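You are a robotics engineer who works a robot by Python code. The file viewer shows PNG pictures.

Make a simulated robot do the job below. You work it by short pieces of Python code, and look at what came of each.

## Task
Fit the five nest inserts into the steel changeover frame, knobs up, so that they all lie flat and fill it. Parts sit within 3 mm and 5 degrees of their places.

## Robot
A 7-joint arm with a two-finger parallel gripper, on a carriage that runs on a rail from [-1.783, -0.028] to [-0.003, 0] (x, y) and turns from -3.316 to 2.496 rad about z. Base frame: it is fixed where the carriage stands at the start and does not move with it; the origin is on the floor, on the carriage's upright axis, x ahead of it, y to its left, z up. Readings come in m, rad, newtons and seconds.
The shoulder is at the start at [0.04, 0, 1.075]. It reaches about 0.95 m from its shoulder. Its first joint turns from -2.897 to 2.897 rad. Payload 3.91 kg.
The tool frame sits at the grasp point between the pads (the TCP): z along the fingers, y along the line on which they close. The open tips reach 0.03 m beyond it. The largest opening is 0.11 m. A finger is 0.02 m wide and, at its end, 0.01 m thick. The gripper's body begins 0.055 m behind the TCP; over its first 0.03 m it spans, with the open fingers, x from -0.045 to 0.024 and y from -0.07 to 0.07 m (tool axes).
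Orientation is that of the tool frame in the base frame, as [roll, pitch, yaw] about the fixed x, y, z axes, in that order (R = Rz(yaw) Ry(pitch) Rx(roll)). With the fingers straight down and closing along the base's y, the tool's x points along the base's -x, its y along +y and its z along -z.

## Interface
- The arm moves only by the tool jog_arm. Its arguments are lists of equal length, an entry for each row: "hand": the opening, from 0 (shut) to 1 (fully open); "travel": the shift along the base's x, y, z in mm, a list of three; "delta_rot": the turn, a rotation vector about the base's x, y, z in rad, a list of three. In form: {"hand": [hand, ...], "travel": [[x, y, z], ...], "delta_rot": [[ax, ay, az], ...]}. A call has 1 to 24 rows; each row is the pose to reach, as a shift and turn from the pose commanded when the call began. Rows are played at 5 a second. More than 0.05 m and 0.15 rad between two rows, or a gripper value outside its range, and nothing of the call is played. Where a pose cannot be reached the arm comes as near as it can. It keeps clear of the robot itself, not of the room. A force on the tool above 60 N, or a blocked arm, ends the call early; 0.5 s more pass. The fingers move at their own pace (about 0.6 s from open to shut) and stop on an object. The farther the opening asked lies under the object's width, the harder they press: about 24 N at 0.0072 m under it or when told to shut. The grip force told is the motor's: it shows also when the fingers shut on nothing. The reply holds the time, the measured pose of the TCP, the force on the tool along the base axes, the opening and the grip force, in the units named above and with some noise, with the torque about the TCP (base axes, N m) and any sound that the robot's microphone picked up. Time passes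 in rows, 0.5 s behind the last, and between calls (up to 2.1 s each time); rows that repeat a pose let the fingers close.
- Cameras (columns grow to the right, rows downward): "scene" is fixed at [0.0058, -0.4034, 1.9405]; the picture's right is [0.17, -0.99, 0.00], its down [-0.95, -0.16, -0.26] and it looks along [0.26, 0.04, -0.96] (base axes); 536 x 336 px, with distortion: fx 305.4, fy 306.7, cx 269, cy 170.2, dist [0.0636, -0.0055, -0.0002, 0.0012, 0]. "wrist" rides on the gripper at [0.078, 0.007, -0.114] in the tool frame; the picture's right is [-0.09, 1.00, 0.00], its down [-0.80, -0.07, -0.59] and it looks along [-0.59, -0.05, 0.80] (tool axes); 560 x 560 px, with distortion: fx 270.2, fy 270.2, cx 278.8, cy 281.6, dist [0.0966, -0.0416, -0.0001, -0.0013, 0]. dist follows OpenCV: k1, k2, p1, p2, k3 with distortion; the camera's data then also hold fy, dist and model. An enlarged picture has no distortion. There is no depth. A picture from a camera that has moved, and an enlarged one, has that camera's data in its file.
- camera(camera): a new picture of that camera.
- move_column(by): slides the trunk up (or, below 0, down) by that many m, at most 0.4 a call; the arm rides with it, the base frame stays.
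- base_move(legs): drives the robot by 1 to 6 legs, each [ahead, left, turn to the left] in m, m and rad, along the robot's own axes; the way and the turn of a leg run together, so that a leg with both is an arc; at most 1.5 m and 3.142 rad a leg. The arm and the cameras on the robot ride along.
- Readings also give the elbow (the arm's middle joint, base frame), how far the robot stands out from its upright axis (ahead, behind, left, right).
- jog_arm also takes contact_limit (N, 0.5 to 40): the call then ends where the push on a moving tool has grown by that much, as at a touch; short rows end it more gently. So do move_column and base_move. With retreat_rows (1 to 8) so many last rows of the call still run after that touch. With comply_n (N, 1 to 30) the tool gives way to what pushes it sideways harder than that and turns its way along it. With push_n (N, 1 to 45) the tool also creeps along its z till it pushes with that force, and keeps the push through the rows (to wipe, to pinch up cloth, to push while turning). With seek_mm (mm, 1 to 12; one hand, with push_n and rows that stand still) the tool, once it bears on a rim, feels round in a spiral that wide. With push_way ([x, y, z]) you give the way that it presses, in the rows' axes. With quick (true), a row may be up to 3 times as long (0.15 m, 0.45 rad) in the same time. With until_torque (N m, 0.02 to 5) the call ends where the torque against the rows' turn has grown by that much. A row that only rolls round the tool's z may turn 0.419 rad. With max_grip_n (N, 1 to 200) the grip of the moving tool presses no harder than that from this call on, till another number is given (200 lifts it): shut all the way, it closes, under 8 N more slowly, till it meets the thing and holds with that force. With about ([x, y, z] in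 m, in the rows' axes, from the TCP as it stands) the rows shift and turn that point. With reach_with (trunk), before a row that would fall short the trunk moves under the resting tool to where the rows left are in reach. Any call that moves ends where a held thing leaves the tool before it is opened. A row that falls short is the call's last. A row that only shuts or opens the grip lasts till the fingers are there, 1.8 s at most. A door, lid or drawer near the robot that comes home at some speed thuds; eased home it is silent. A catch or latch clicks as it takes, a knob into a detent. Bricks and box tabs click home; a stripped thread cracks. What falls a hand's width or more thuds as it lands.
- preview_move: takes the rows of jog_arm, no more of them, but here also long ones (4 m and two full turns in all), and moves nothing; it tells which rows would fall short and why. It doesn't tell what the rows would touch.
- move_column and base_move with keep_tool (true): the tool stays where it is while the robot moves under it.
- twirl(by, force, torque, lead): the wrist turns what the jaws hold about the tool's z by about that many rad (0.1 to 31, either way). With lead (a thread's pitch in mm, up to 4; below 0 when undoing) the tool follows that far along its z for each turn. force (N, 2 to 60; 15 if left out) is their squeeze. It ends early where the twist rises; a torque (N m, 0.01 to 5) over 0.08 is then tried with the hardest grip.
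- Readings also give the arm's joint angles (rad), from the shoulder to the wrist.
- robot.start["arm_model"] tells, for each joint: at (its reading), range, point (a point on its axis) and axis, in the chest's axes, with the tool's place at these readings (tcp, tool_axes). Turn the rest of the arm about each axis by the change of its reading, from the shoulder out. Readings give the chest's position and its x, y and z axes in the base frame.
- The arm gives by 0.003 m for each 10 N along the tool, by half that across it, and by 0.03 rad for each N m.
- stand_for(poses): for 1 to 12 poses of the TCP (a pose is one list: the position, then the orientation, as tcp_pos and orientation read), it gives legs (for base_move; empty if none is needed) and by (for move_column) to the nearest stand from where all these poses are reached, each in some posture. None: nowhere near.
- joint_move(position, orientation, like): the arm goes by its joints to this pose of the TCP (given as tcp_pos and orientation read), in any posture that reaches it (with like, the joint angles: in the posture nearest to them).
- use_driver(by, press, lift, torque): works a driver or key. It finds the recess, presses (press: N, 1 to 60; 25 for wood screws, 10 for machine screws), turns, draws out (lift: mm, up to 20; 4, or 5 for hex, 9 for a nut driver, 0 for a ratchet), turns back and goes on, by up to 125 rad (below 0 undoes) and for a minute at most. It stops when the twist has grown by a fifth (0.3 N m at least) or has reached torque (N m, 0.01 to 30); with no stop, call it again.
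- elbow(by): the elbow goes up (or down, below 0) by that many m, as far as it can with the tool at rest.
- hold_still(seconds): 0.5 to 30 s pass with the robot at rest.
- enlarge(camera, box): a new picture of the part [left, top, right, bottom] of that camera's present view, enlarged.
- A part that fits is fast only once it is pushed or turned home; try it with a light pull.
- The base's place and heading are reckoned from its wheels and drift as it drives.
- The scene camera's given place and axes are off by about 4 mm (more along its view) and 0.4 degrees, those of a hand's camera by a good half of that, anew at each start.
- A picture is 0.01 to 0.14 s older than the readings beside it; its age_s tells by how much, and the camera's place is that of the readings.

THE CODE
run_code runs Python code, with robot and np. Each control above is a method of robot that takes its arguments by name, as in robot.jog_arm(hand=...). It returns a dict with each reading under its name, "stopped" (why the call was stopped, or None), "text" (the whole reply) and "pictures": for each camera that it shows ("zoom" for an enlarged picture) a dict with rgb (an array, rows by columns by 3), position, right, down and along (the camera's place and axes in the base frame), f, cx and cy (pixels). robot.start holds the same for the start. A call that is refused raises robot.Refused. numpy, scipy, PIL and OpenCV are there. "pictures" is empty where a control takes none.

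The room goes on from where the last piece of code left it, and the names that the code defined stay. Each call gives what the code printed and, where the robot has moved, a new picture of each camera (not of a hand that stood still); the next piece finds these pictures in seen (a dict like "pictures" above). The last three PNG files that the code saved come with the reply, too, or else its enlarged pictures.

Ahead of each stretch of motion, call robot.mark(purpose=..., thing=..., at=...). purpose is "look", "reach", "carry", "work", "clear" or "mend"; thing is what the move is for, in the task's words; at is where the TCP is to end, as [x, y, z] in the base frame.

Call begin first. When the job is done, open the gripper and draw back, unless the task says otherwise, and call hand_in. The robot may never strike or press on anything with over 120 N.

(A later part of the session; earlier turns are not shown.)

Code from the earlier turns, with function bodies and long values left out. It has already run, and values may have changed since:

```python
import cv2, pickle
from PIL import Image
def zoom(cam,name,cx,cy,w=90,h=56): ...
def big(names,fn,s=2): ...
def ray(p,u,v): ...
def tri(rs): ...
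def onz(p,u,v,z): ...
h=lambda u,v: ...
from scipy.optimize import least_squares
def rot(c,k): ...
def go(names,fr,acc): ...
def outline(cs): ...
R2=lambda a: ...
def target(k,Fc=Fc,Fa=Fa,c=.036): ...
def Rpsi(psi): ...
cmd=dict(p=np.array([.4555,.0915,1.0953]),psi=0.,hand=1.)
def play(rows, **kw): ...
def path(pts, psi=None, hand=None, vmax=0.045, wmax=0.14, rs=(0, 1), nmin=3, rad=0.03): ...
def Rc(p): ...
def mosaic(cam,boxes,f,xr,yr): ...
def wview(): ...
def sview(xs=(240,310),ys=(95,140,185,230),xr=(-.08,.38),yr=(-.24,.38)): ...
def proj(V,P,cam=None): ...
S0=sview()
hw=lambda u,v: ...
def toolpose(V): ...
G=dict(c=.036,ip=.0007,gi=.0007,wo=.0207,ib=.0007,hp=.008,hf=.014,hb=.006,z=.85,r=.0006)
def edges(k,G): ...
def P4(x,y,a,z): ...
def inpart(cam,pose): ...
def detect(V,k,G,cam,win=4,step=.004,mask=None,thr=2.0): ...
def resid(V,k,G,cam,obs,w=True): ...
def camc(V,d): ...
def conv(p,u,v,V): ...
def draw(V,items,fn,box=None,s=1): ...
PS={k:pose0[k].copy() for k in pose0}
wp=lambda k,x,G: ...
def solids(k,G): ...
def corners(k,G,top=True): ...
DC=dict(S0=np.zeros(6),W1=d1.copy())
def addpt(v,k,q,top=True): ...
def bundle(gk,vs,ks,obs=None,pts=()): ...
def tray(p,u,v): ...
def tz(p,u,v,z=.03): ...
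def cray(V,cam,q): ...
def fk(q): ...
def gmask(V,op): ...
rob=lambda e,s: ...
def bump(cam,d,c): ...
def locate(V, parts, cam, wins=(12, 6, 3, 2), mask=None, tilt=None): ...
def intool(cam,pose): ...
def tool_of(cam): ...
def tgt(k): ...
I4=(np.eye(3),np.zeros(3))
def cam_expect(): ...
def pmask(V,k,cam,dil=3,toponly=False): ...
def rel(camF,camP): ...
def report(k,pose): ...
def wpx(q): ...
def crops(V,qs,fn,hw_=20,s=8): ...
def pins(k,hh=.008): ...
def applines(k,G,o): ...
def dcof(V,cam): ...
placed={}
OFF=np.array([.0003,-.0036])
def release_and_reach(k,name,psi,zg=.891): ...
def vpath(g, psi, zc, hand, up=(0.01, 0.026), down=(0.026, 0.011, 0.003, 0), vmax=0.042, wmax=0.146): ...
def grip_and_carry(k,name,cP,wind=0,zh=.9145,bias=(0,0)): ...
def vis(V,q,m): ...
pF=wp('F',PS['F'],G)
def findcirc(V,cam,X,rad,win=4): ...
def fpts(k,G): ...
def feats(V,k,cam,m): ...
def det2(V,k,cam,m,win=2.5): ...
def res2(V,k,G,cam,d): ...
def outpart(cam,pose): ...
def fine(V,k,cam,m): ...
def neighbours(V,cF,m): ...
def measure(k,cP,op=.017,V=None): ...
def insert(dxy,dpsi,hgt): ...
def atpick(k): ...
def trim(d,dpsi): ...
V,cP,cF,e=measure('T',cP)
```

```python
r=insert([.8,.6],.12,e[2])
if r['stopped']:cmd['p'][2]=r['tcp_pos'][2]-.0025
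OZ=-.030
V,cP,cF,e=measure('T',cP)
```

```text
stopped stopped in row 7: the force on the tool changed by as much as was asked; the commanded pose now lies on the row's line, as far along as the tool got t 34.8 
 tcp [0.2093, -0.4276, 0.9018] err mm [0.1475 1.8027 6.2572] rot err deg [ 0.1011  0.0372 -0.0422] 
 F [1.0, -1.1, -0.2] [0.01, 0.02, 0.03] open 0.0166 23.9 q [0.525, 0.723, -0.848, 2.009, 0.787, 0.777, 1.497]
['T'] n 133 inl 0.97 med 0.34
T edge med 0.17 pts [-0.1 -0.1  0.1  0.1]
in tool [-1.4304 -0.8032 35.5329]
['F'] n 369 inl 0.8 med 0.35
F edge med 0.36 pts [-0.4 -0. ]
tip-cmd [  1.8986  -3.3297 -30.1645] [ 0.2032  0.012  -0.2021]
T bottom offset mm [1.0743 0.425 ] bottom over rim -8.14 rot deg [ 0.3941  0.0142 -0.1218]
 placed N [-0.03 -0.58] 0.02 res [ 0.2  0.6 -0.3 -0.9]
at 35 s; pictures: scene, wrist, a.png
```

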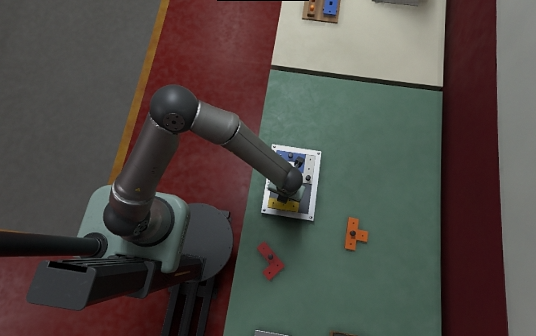

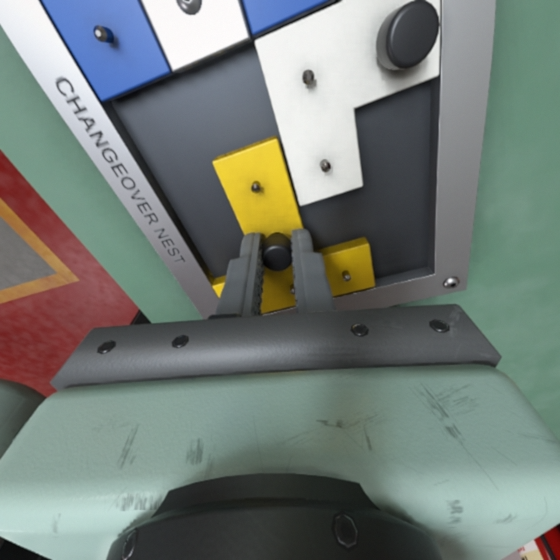

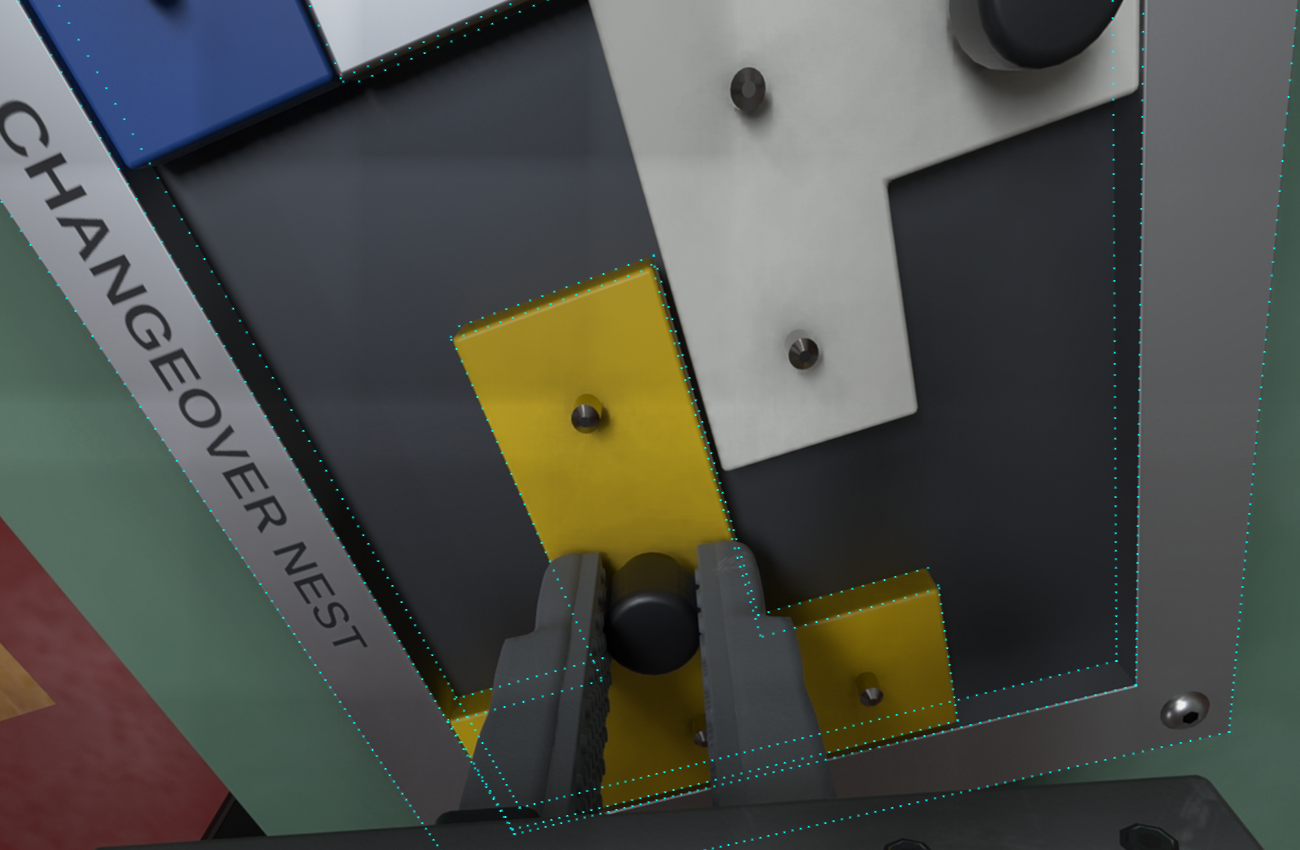

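```python
robot.mark(purpose='work',thing='yellow T nest insert',at=(cmd['p']+[-.0012,-.0006,0]).tolist())
r=trim([-1.2,-.6,0],0)
V,cP,cF,e=measure('T',cP)
```

```text
stopped None t 35.6 
 tcp [0.2085, -0.4281, 0.9026] err mm [0.5475 1.9027 3.3   ] rot err deg [ 0.0774 -0.075  -0.0994] 
 F [0.5, 0.0, -1.0] [0.0, -0.04, 0.01] open 0.0166 23.8 q [0.529, 0.721, -0.85, 2.009, 0.787, 0.777, 1.496]
['T'] n 133 inl 1.0 med 0.18
T edge med 0.19 pts [-0.1 -0.   0.1  0. ]
in tool [-1.407  -0.8062 35.509 ]
['F'] n 361 inl 0.82 med 0.36
F edge med 0.35 pts [-0.3 -0. ]
tip-cmd [  1.6678  -2.9014 -29.5085] [ 0.2146 -0.0305 -0.2074]
T bottom offset mm [-0.3169  0.2526] bottom over rim -7.46 rot deg [ 0.3991 -0.0725 -0.1464]
 placed N [-0.01 -0.58] 0.02 res [ 0.2  0.6 -0.3 -0.8]
at 36 s; pictures: scene, wrist, a.png
```

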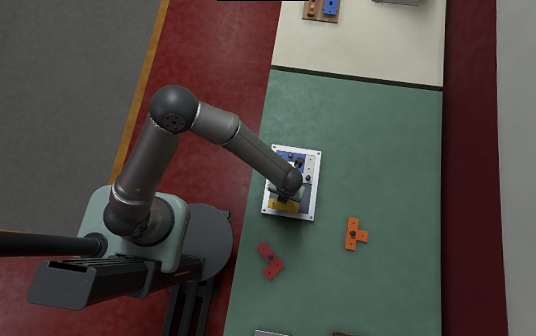

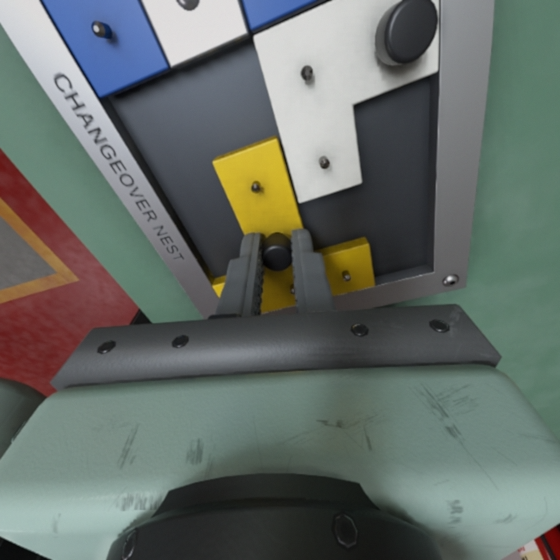

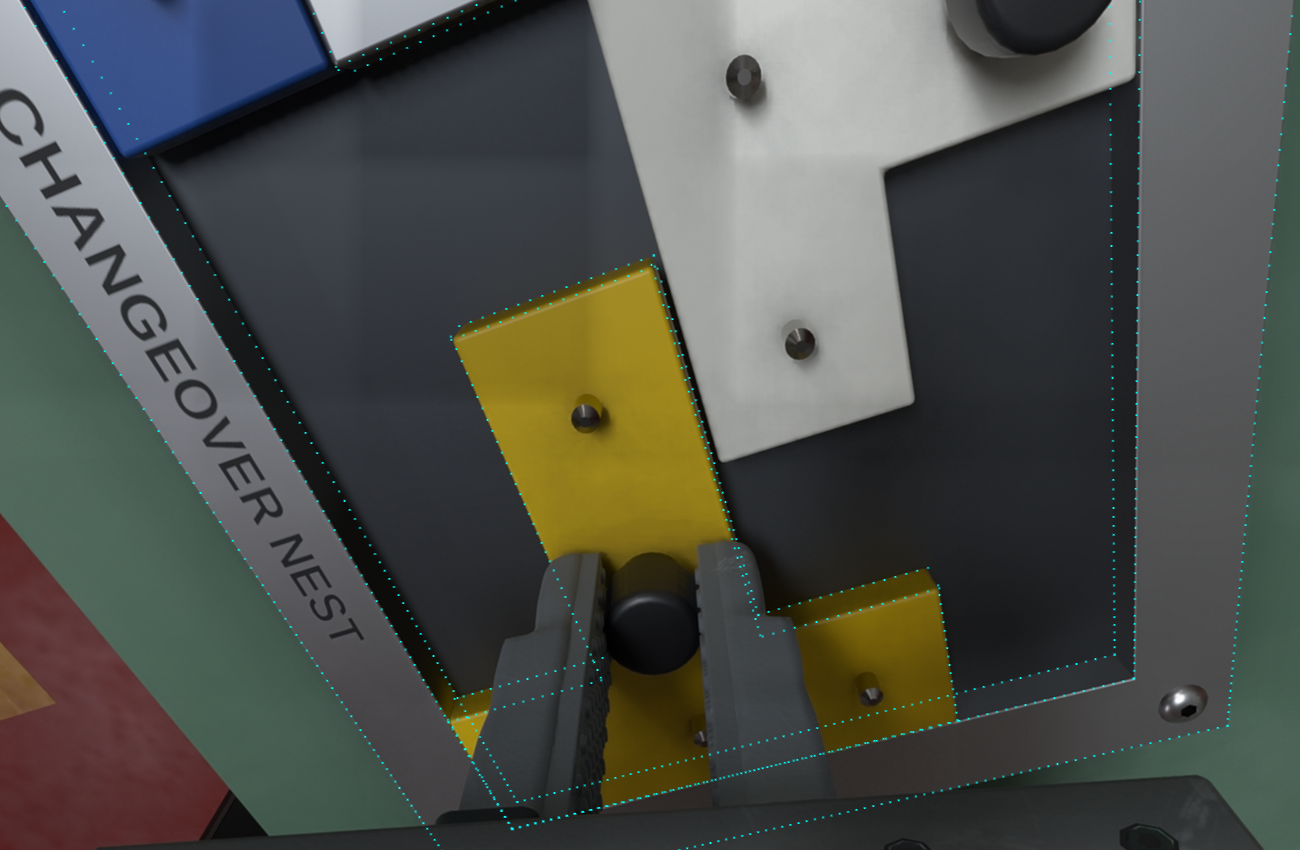

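```python
placed['T']=rel(cF,cP)
robot.mark(purpose='carry',thing='yellow T nest insert',at=(cmd['p']+[0,-.0003,-.0013]).tolist())
play([(cmd['p']+[0,-.0003,-.0013],cmd['psi'],0.)])
OZ=-.031
r=release_and_reach('L','red L nest insert',np.radians(-220),zg=.890)
V,cP=atpick('L')
S1=sview(xs=(248,),ys=(135,172),xr=(-.05,.2),yr=(-.1,.18));Image.fromarray(cv2.resize(S1['rgb'],None,fx=2,fy=2,interpolation=cv2.INTER_CUBIC)).save('b.png')
```

```text
stopped None t 36.0 
 tcp [0.2079, -0.4273, 0.902] err mm [-0.0525  3.0027  4.    ] rot err deg [ 0.0774 -0.075  -0.0421] 
 F [3.1, 1.0, 2.2] [0.01, 0.0, 0.09] open 0.0166 23.7 q [0.531, 0.721, -0.848, 2.009, 0.789, 0.775, 1.492]
stopped None t 37.0 
 tcp [0.2078, -0.4273, 0.902] err mm [-0.1525  3.0027  4.    ] rot err deg [ 0.0774 -0.075  -0.0421] 
 F [0.2, -0.2, -0.1] [0.02, 0.0, 0.02] open 0.0298 0.0 q [0.531, 0.721, -0.848, 2.011, 0.789, 0.775, 1.492]
13
stopped None t 40.0 
 tcp [-0.0064, -0.4143, 0.8933] err mm [-0.9253 -0.274   3.3   ] rot err deg [-0.0772  0.1393  0.1795] 
 F [0.8, 0.1, 0.6] [0.0, 0.01, 0.0] open 0.0298 0.1 q [0.923, 0.709, -0.923, 2.155, 0.894, 0.726, 1.382]
['L'] n 129 inl 1.0 med 0.34
L edge med 0.29 pts [-0.1  0.1  0.1 -0.1]
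in tool [-2.6135 -1.6193 36.4353] tip-cmd [  0.188   -4.6888 -31.0002] [-0.1215  0.1567 -0.167 ]
at 40 s; pictures: scene, wrist, a.png, b.png
```

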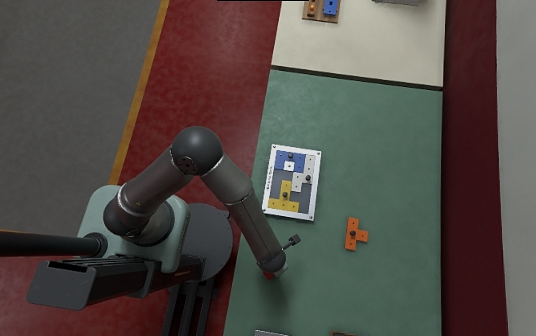

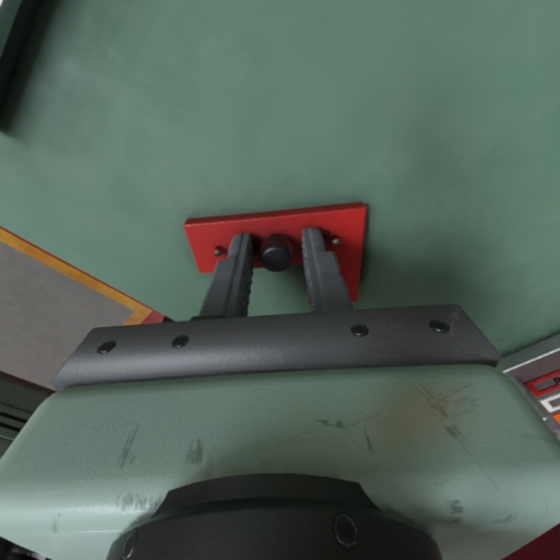

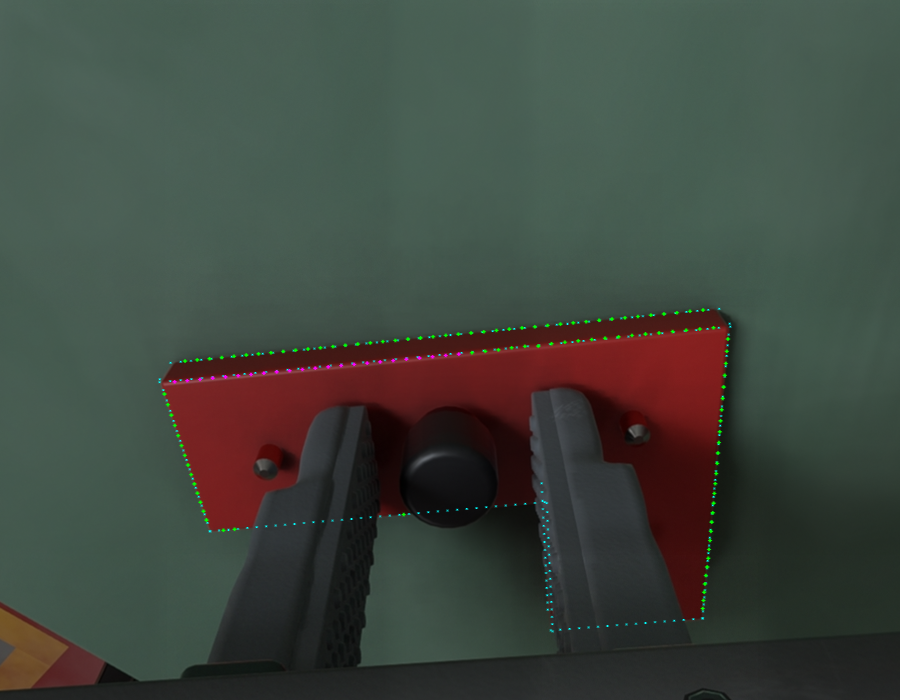

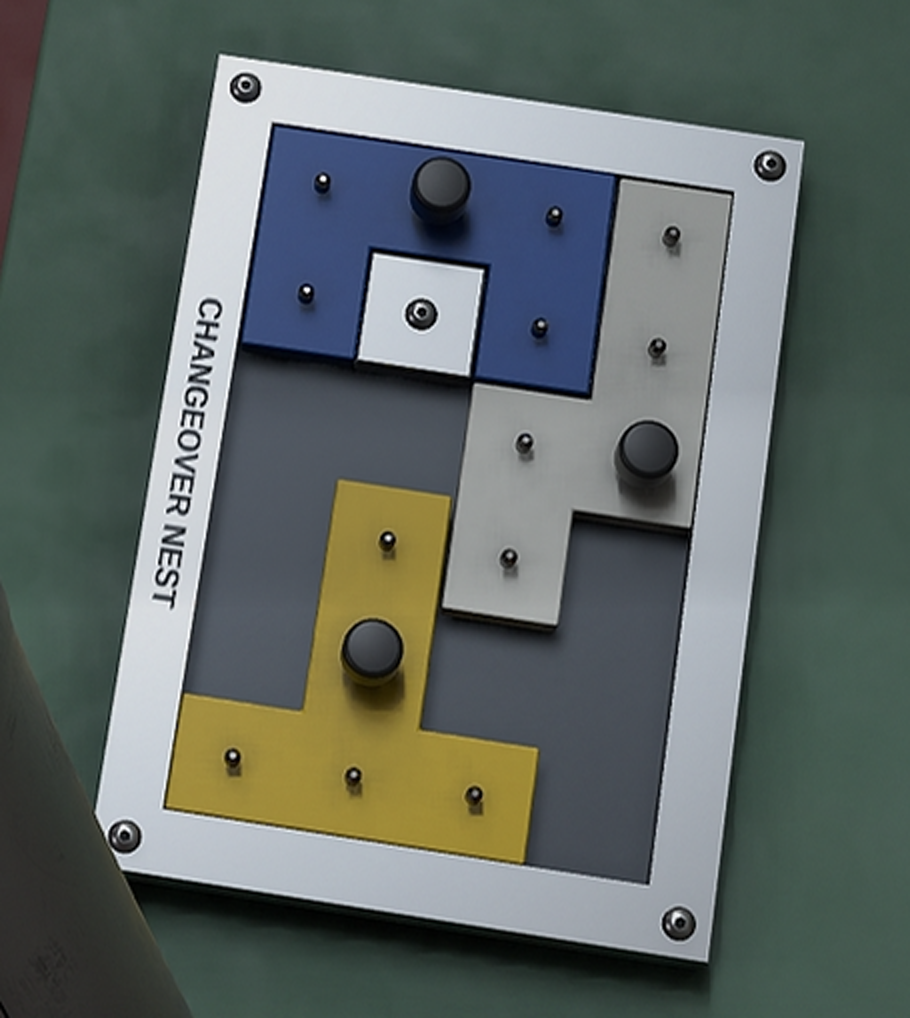

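```python
def scene_check(S,m=None):
    m=np.zeros(S['ok'].shape,bool) if m is None else m
    cam=camc(S0,DC['S0']);zz=G['z']+G['hf'];detect(S,'F',G,inpart(cam,pF))
    I,q=feats(S,'F',inpart(cam,pF),m)
    r=least_squares(lambda x:(proj(S,fpts('F',G)[I],inpart(cam,P4(*(PS['F']+x[:3]/1000),zz+x[3]/1000)))-q).ravel(),np.zeros(4));print('frame',r.x,r.fun.round(1))
    F=PS['F']+r.x[:3]/1000;zz+=r.x[3]/1000
    for k in placed:
        t=target(k,F[:2],F[2],G['c']);I,q=feats(S,k,inpart(cam,P4(*t,zz)),m)
        r=least_squares(lambda x:(proj(S,fpts(k,G)[I],inpart(cam,P4(*(t+x/1000),zz)))-q).ravel(),np.zeros(3),loss='soft_l1',f_scale=.3)
        print(k,r.x[:2].round(2),np.degrees(r.x[2]/1000).round(2),'res',r.fun.round(1))
scene_check(S1)
r=grip_and_carry('L','red L nest insert',cP,wind=0,zh=.9125,bias=(-.0008,0))
V,cP,cF,e=measure('L',cP)
```

```text
frame [ 0.6107 -0.0731  0.1431 -1.8637] [ 0.1  0.3 -0.2 -0.1  0.1  0.  -0.  -0.2  0.1 -0.1]
U [0.3  0.04] 0.28 res [ 0.2  0.   0.1  0.  -0.2  0.1 -0.1 -0.1]
N [-0.45 -0.45] -0.12 res [-0.   0.  -0.1  0.4  0.  -0.1  0.1 -0.3]
T [-1.13  0.48] -0.01 res [-0.1  0.3  0.1 -0.1 -0.3 -0.1  0.3 -0.1]
stopped None t 40.6 
 tcp [-0.0064, -0.4143, 0.8932] err mm [-0.9253 -0.274   3.2   ] rot err deg [-0.1649  0.2129  0.065 ] 
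 F [0.3, -0.4, 0.2] [-0.04, -0.03, 0.01] open 0.0168 23.8 q [0.923, 0.709, -0.923, 2.155, 0.894, 0.726, 1.382]
23 -89.6806824911898
stopped None t 45.5 
 tcp [0.2443, -0.3921, 0.9159] err mm [-0.6445  0.9017  3.4   ] rot err deg [ 0.1728 -0.3199 -0.3081] 
 F [0.5, -0.1, -0.5] [0.03, 0.01, -0.01] open 0.0168 24.0 q [0.709, 0.522, -0.463, 2.065, 0.393, 0.639, 0.133]
['L'] n 138 inl 0.88 med 0.22
L edge med 0.13 pts [ 0.   0.1 -0.  -0.   0.   0.2]
in tool [-2.1584 -0.8462 36.1791]
['F'] n 492 inl 0.92 med 0.23
F edge med 0.22 pts [ 0.   1.   0.4  0.2  0.2 -0.1]
tip-cmd [  0.3002  -2.7118 -30.044 ] [ 0.2012 -0.4661 -0.2961]
L bottom offset mm [-0.8661  0.8224] bottom over rim 4.53 rot deg [ 0.5049 -0.2943 -0.2593]
 placed U [0.15 0.57] 0.34 res [-0.1 -0.   0.1  0. ]
 placed T [-0.67  1.  ] -0.07 res [ 0.8  0.3 -0.1  0.3 -0.6 -0.3]
at 46 s; pictures: scene, wrist, a.png
```

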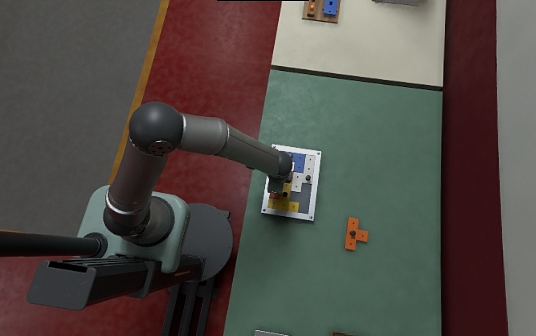

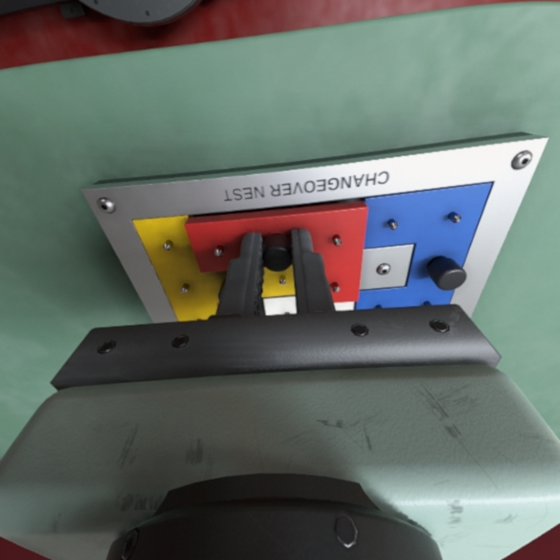

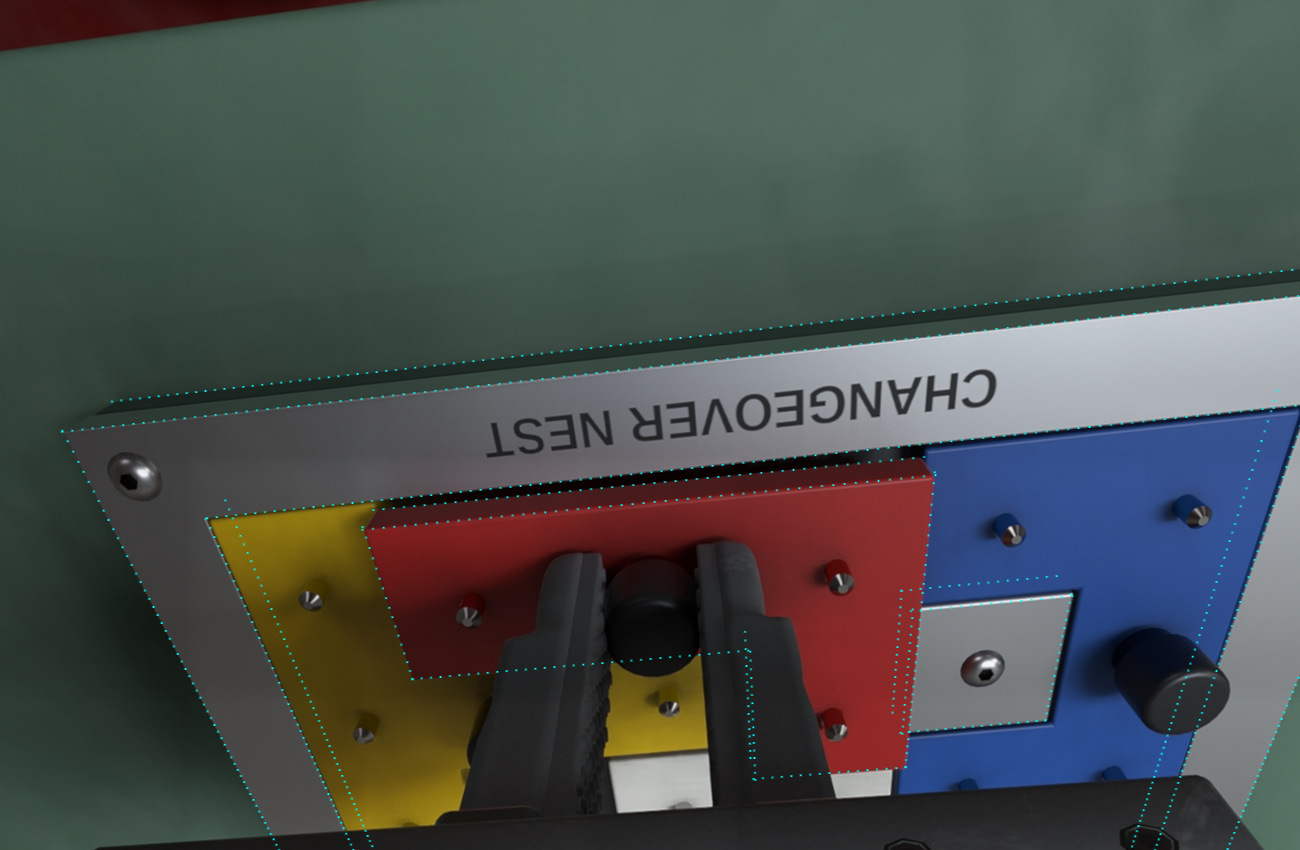

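```python
r=trim([.4,-.35,-2.6],.2)
V,cP,cF,e=measure('L',cP)
```

```text
stopped None t 46.2 
 tcp [0.2446, -0.3925, 0.9131] err mm [-0.7445  0.8517  3.2   ] rot err deg [0.1132 0.1496 0.0082] 
 F [0.2, -0.4, -1.0] [0.03, -0.01, 0.0] open 0.0168 23.5 q [0.703, 0.531, -0.464, 2.063, 0.387, 0.635, 0.134]
['L'] n 131 inl 0.87 med 0.21
L edge med 0.13 pts [ 0.   0.   0.  -0.   0.   0.1]
in tool [-2.1629 -0.8492 36.1782]
['F'] n 441 inl 0.93 med 0.24
F edge med 0.23 pts [0.1 1.2 0.3 0.2 0.2 0. ]
tip-cmd [  0.3907  -2.2518 -30.3153] [0.1078 0.0829 0.0214]
L bottom offset mm [-0.505   0.8898] bottom over rim 1.67 rot deg [0.3112 0.2708 0.2625]
 placed U [0.12 0.58] 0.37 res [-0.3 -0.1  0.3  0.1]
 placed T [-0.68  0.96] -0.11 res [ 0.7  0.3 -0.2  0.1 -0.5 -0.1]
at 46 s; pictures: scene, wrist, a.png
```

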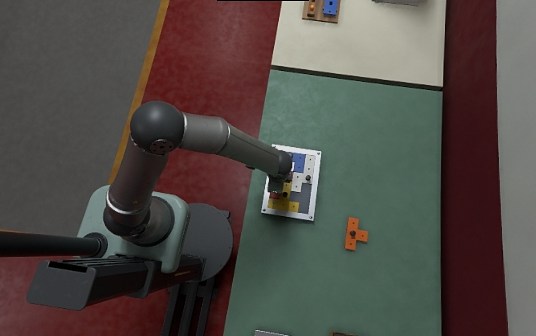

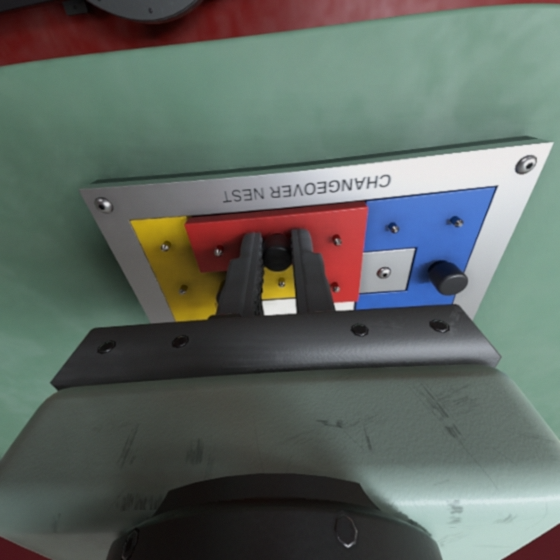

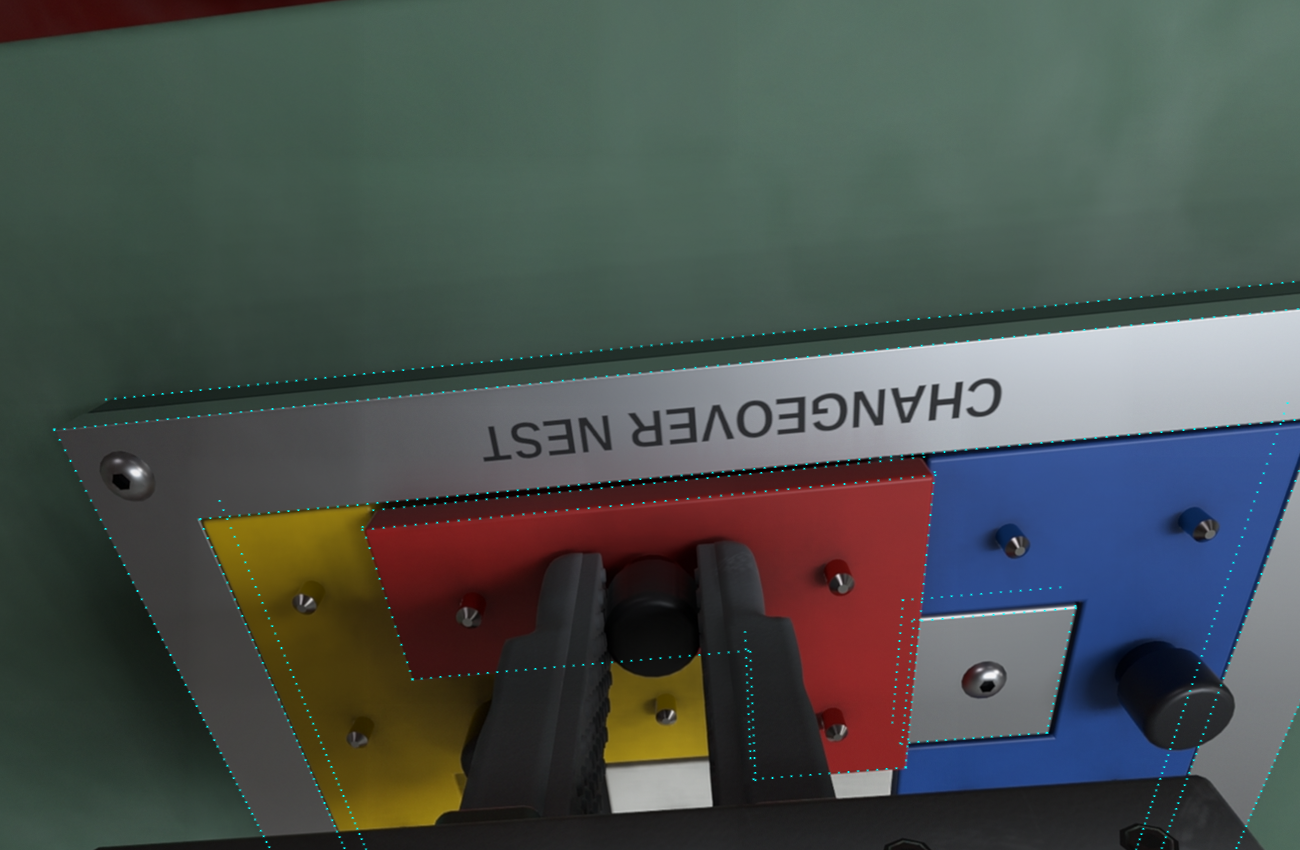

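```python
r=insert([0,-.6],-.25,e[2])
if r['stopped']:cmd['p'][2]=r['tcp_pos'][2]-.003
V,cP,cF,e=measure('L',cP)
```

```text
stopped stopped in row 7: the force on the tool changed by as much as was asked; the commanded pose now lies on the row's line, as far along as the tool got t 48.4 
 tcp [0.2449, -0.392, 0.9022] err mm [-0.4445  1.9517  4.4656] rot err deg [0.1144 0.0348 0.258 ] 
 F [-0.7, 0.1, 0.2] [0.04, -0.02, -0.05] open 0.0168 24.4 q [0.714, 0.55, -0.449, 2.066, 0.403, 0.613, 0.122]
['L'] n 96 inl 0.77 med 0.47
L edge med 1.44 pts [-0.1 -0.1  0.1 -0.   0.3  0.1]
in tool [-2.1352 -0.7746 36.0256]
['F'] n 256 inl 0.97 med 0.08
F edge med 0.1 pts [-0.1  2.4 -5.   2.4]
tip-cmd [  0.5057  -4.1082 -30.2859] [ 0.1368 -0.2544  0.2836]
L bottom offset mm [-0.2064 -1.5649] bottom over rim -8.85 rot deg [ 0.1264 -0.2805  0.0378]
 placed U [-0.2  -0.29] 0.21 res [ 0.  0. -0. -0.]
 placed T [ 0.35 -0.11] -0.77 res [ 0.4 -1.4 -2.6  1.4  1.9  0. ]
at 48 s; pictures: scene, wrist, a.png
```

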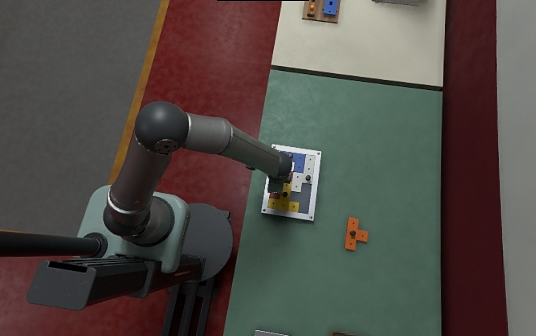

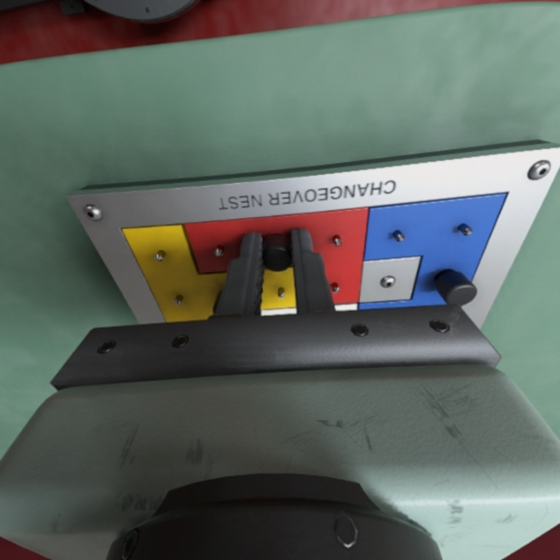

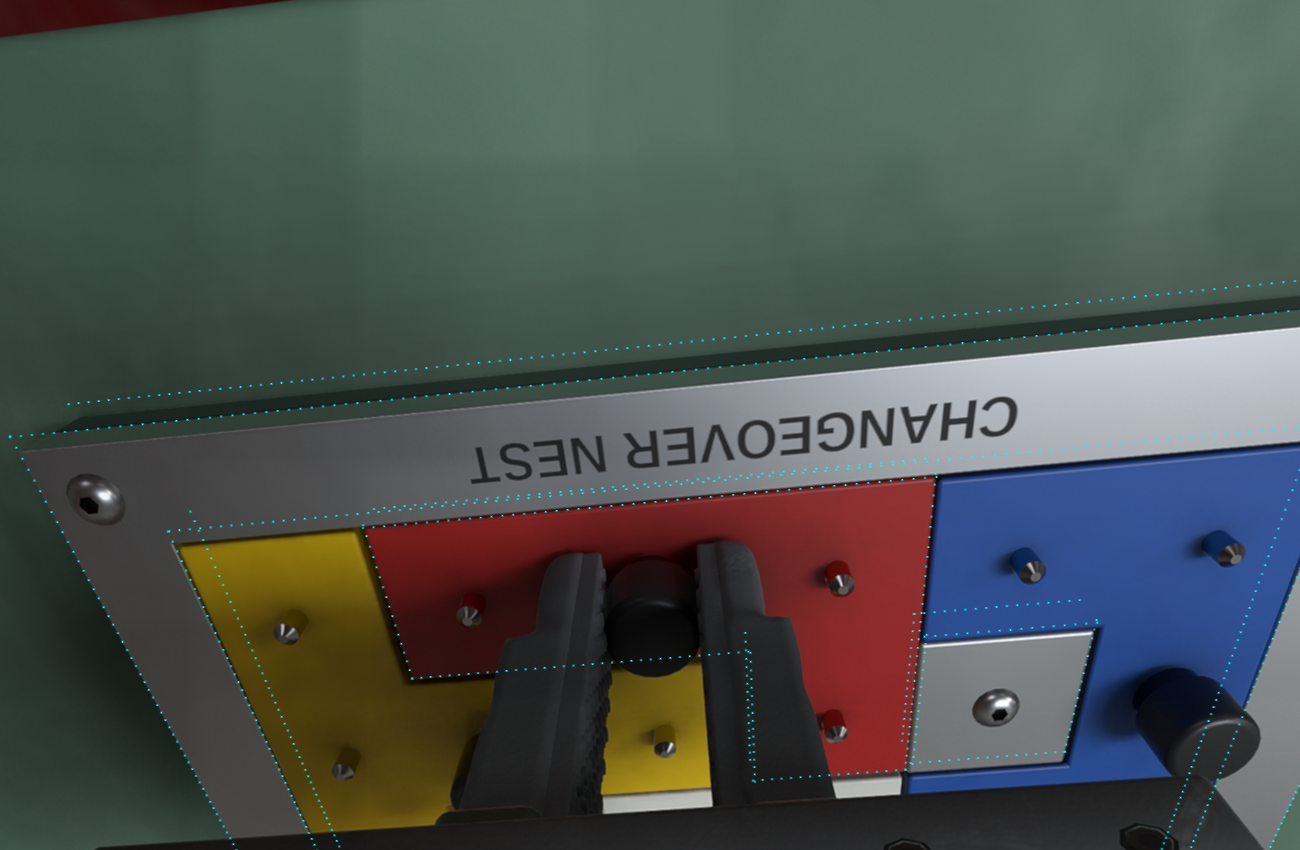

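```python
placed['L']=P4(*tgt('L'),G['z']+G['hf'])
r=release_and_reach('t','orange nest insert',np.radians(-4),zg=.890)
V,cP=atpick('t')
```

```text
stopped None t 48.9 
 tcp [0.2449, -0.3919, 0.9022] err mm [-0.4445  2.0517  3.    ] rot err deg [0.1144 0.0348 0.258 ] 
 F [-1.2, 0.4, -0.4] [0.04, -0.01, -0.02] open 0.0295 0.0 q [0.714, 0.55, -0.449, 2.066, 0.403, 0.613, 0.122]
17
stopped None t 52.8 
 tcp [0.1184, -0.6778, 0.894] err mm [-0.9024  0.8412  4.    ] rot err deg [ 0.2216  0.214  -0.1597] 
 F [0.6, -0.6, 0.6] [0.02, 0.0, 0.0] open 0.0295 0.0 q [1.391, 1.047, -0.131, 1.016, 0.124, 1.089, -1.443]
['t'] n 125 inl 0.96 med 0.14
t edge med 0.27 pts [ 0.   0.1 -0.  -0.1  0.   0.2]
in tool [-2.5046 -1.2079 38.6595] tip-cmd [ -0.1642  -3.0828 -28.7764] [ 0.2259  0.0163 -0.1911]
at 53 s; pictures: scene, wrist, a.png
```

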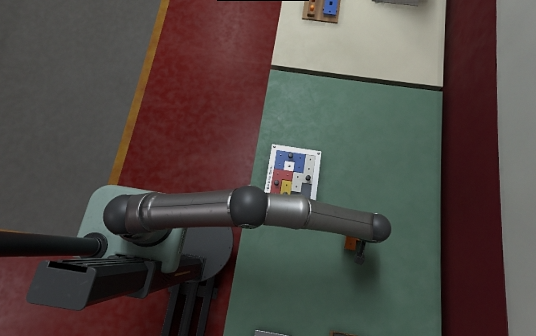

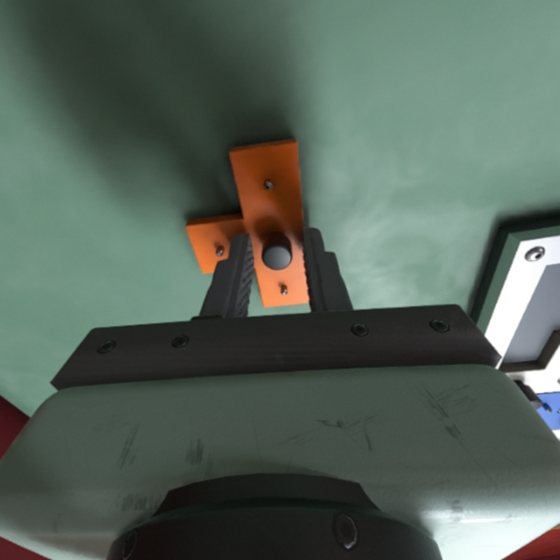

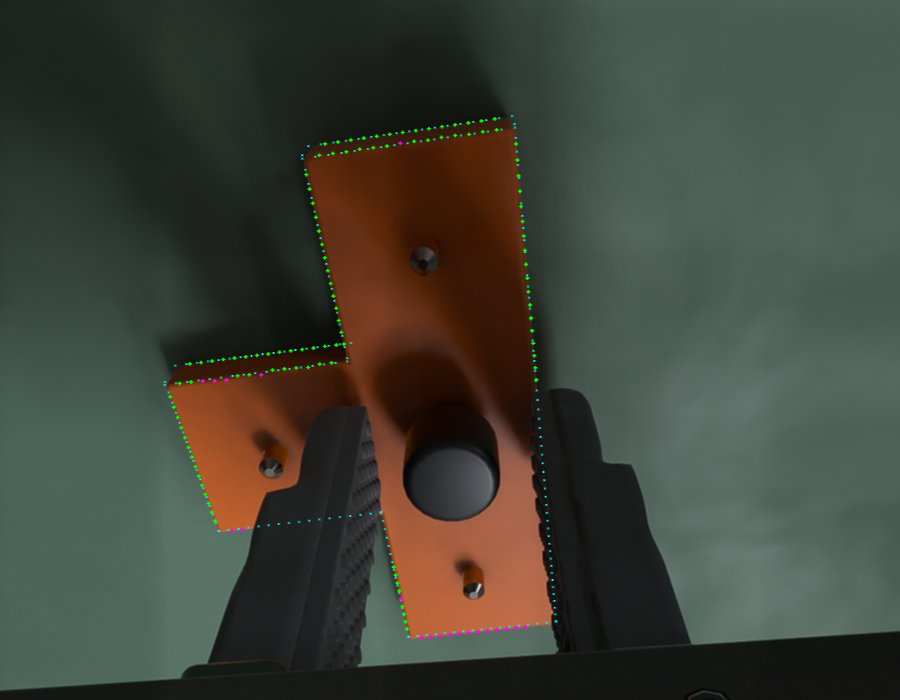

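```python
def measure(k,cP,op=.017,V=None):
    V=V or wview();V['mask']=gmask(V,op)
    cP,obP=locate(V,{k:I4},cP,wins=(10,6,3));cP=fine(V,k,cP,V['mask']);print('in tool',intool(cP,I4)[0])
    m=V['mask']|pmask(V,k,cP);best=None
    for d in ([0,0,0],[.001,.0012,.0015],[-.001,0,.0015]):
        c0=cam_expect();c,ob=locate(V,{'F':pF},(c0[0],c0[1]+d),mask=m,wins=(10,5,3));n=(abs(resid(V,'F',G,inpart(c,pF),ob['F'],False))<1).sum()
        if best is None or n>best[0]:best=(n,c)
    cF=outpart(fine(V,'F',inpart(best[1],pF),m),pF)
    tp,rv=tool_of(cF);print('tip-cmd',(tp-cmd['p'])*1000,rv);e=report(k,rel(cF,cP));neighbours(V,cF,m)
    draw(V,[(k,cP,None),('F',inpart(cF,pF),None)],'a.png',[50,100,1350,950])
    return V,cP,cF,e
p=cmd['p']+[0,0,-.002]
r=play([(p,cmd['psi'],.2),(p,cmd['psi'],0.)]);assert .012<r['opening']<.02
t=tgt('t');g=np.r_[t[:2]-OFF+[-.0008,-.0008],.9125];psi=cmd['psi']+t[2]-PS['t'][2]-2*np.pi
robot.mark(purpose='carry',thing='orange nest insert',at=[float(g[0]),float(g[1]),.9])
rows=vpath(g,psi,.955,0.,up=(.012,.036),down=(.028,.013,.004,.001,0),vmax=.036,wmax=.149);print(len(rows))
assert len(rows)==28
r=play(rows[:24]);assert not r['stopped'];r=play(rows[24:])
V,cP,cF,e=measure('t',cP)
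```

```text
stopped None t 53.2 
 tcp [0.1189, -0.6776, 0.8932] err mm [-0.4024  1.0412  5.2   ] rot err deg [ 0.2216  0.214  -0.1597] 
 F [0.1, -0.3, 2.3] [-0.04, -0.08, -0.02] open 0.0167 23.4 q [1.391, 1.049, -0.131, 1.016, 0.124, 1.087, -1.443]
28
stopped None t 58.4 
 tcp [0.21, -0.4996, 0.9424] err mm [-0.4616  2.6956  1.9   ] rot err deg [ 0.1457 -0.1182 -0.0169] 
 F [-0.2, -0.2, 0.1] [0.01, -0.01, 0.07] open 0.0167 23.8 q [0.654, 0.761, -0.829, 1.747, 0.679, 0.948, 1.401]
stopped None t 59.4 
 tcp [0.2097, -0.5005, 0.9158] err mm [-0.7616  1.7956  3.3   ] rot err deg [ 0.146  -0.1179  0.2696] 
 F [-0.1, -0.1, -1.0] [-0.01, -0.04, 0.0] open 0.0167 23.5 q [0.677, 0.801, -0.794, 1.756, 0.714, 0.902, 1.375]
['t'] n 110 inl 0.91 med 0.27
t edge med 0.29 pts [ 0.1 -0.1 -0.1 -0.  -0.4  0.1]
in tool [-2.622  -0.8764 37.5709]
['F'] n 244 inl 0.86 med 0.2
['F'] n 244 inl 0.85 med 0.2
['F'] n 244 inl 0.85 med 0.2
F edge med 0.13 pts []
tip-cmd [  0.9482  -3.369  -29.5982] [ 0.23   -0.197   0.0393]
t bottom offset mm [-0.8095 -0.242 ] bottom over rim 3.59 rot deg [0.733  0.3816 0.2357]
 placed N [-0.26 -0.54] 0.15 res [ 0.1  0.3 -0.1 -0.5]
 placed T [-0.65 -0.47] -0.08 res [ 0.1  0.1 -0.4 -0.2  0.3 -0. ]
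 placed L [0.46 0.25] 0.06 res [-0.1 -0.5  0.7  0.1 -0.5  0.1]
at 59 s; pictures: scene, wrist, a.png
```

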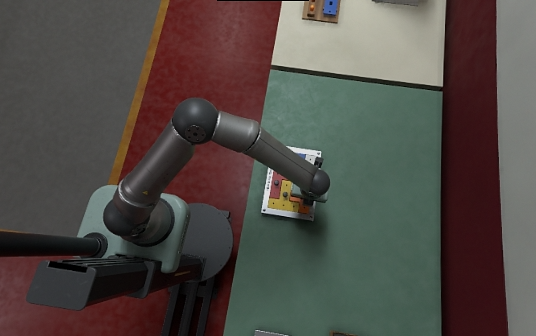

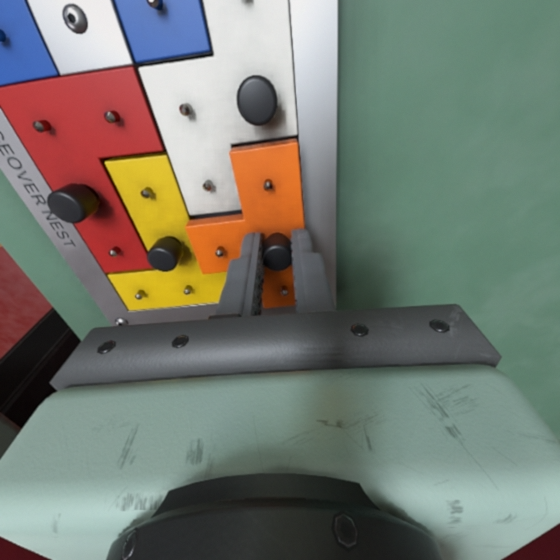

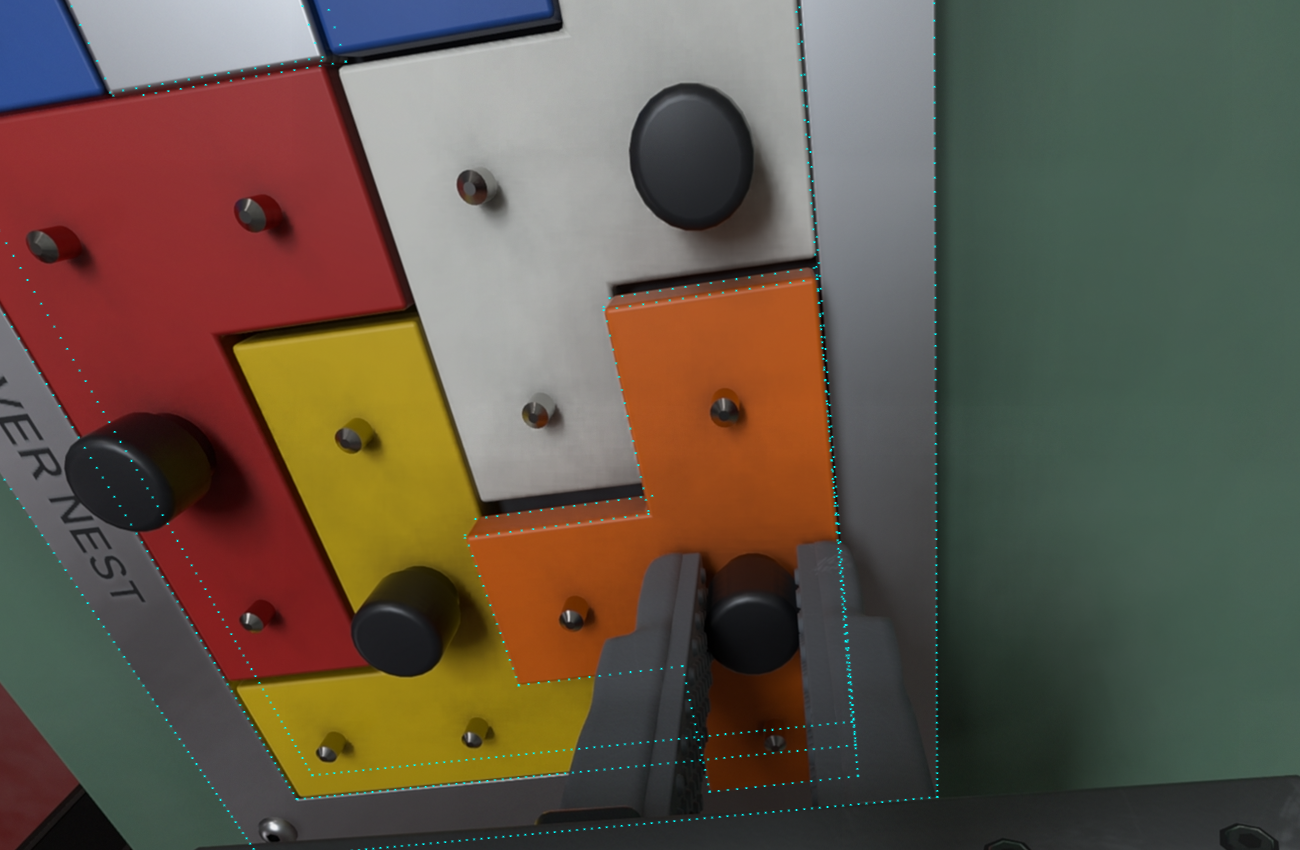

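```python
r=trim([.5,.1,-2.2],-.2)
V,cP,cF,e=measure('t',cP)
```

```text
stopped None t 60.2 
 tcp [0.211, -0.5005, 0.9146] err mm [0.0384 1.6956 4.3   ] rot err deg [ 0.1452 -0.1189 -0.1034] 
 F [0.2, -0.3, -0.2] [0.0, 0.02, 0.01] open 0.0167 23.9 q [0.675, 0.805, -0.792, 1.756, 0.717, 0.899, 1.382]
['t'] n 111 inl 0.86 med 0.28
t edge med 0.38 pts [-0.  -0.2 -0.1 -0.1 -0.2  0.2]
in tool [-2.6463 -0.8852 37.648 ]
['F'] n 244 inl 0.88 med 0.17
['F'] n 243 inl 0.87 med 0.17
['F'] n 243 inl 0.87 med 0.17
F edge med 0.14 pts [-0.   0.1]
tip-cmd [  1.0003  -3.409  -29.4567] [ 0.2271 -0.2615 -0.2713]
t bottom offset mm [-0.2678 -0.1569] bottom over rim 1.45 rot deg [ 0.7966  0.3516 -0.2833]
 placed N [-0.39 -0.49] 0.16 res [ 0.1  0.4 -0.1 -0.5]
 placed T [-0.76 -0.45] -0.02 res [ 0.1  0.1 -0.4 -0.3  0.3  0. ]
 placed L [0.27 0.28] 0.07 res [-0.2 -0.4  0.9  0.  -0.7  0. ]
at 60 s; pictures: scene, wrist, a.png
```

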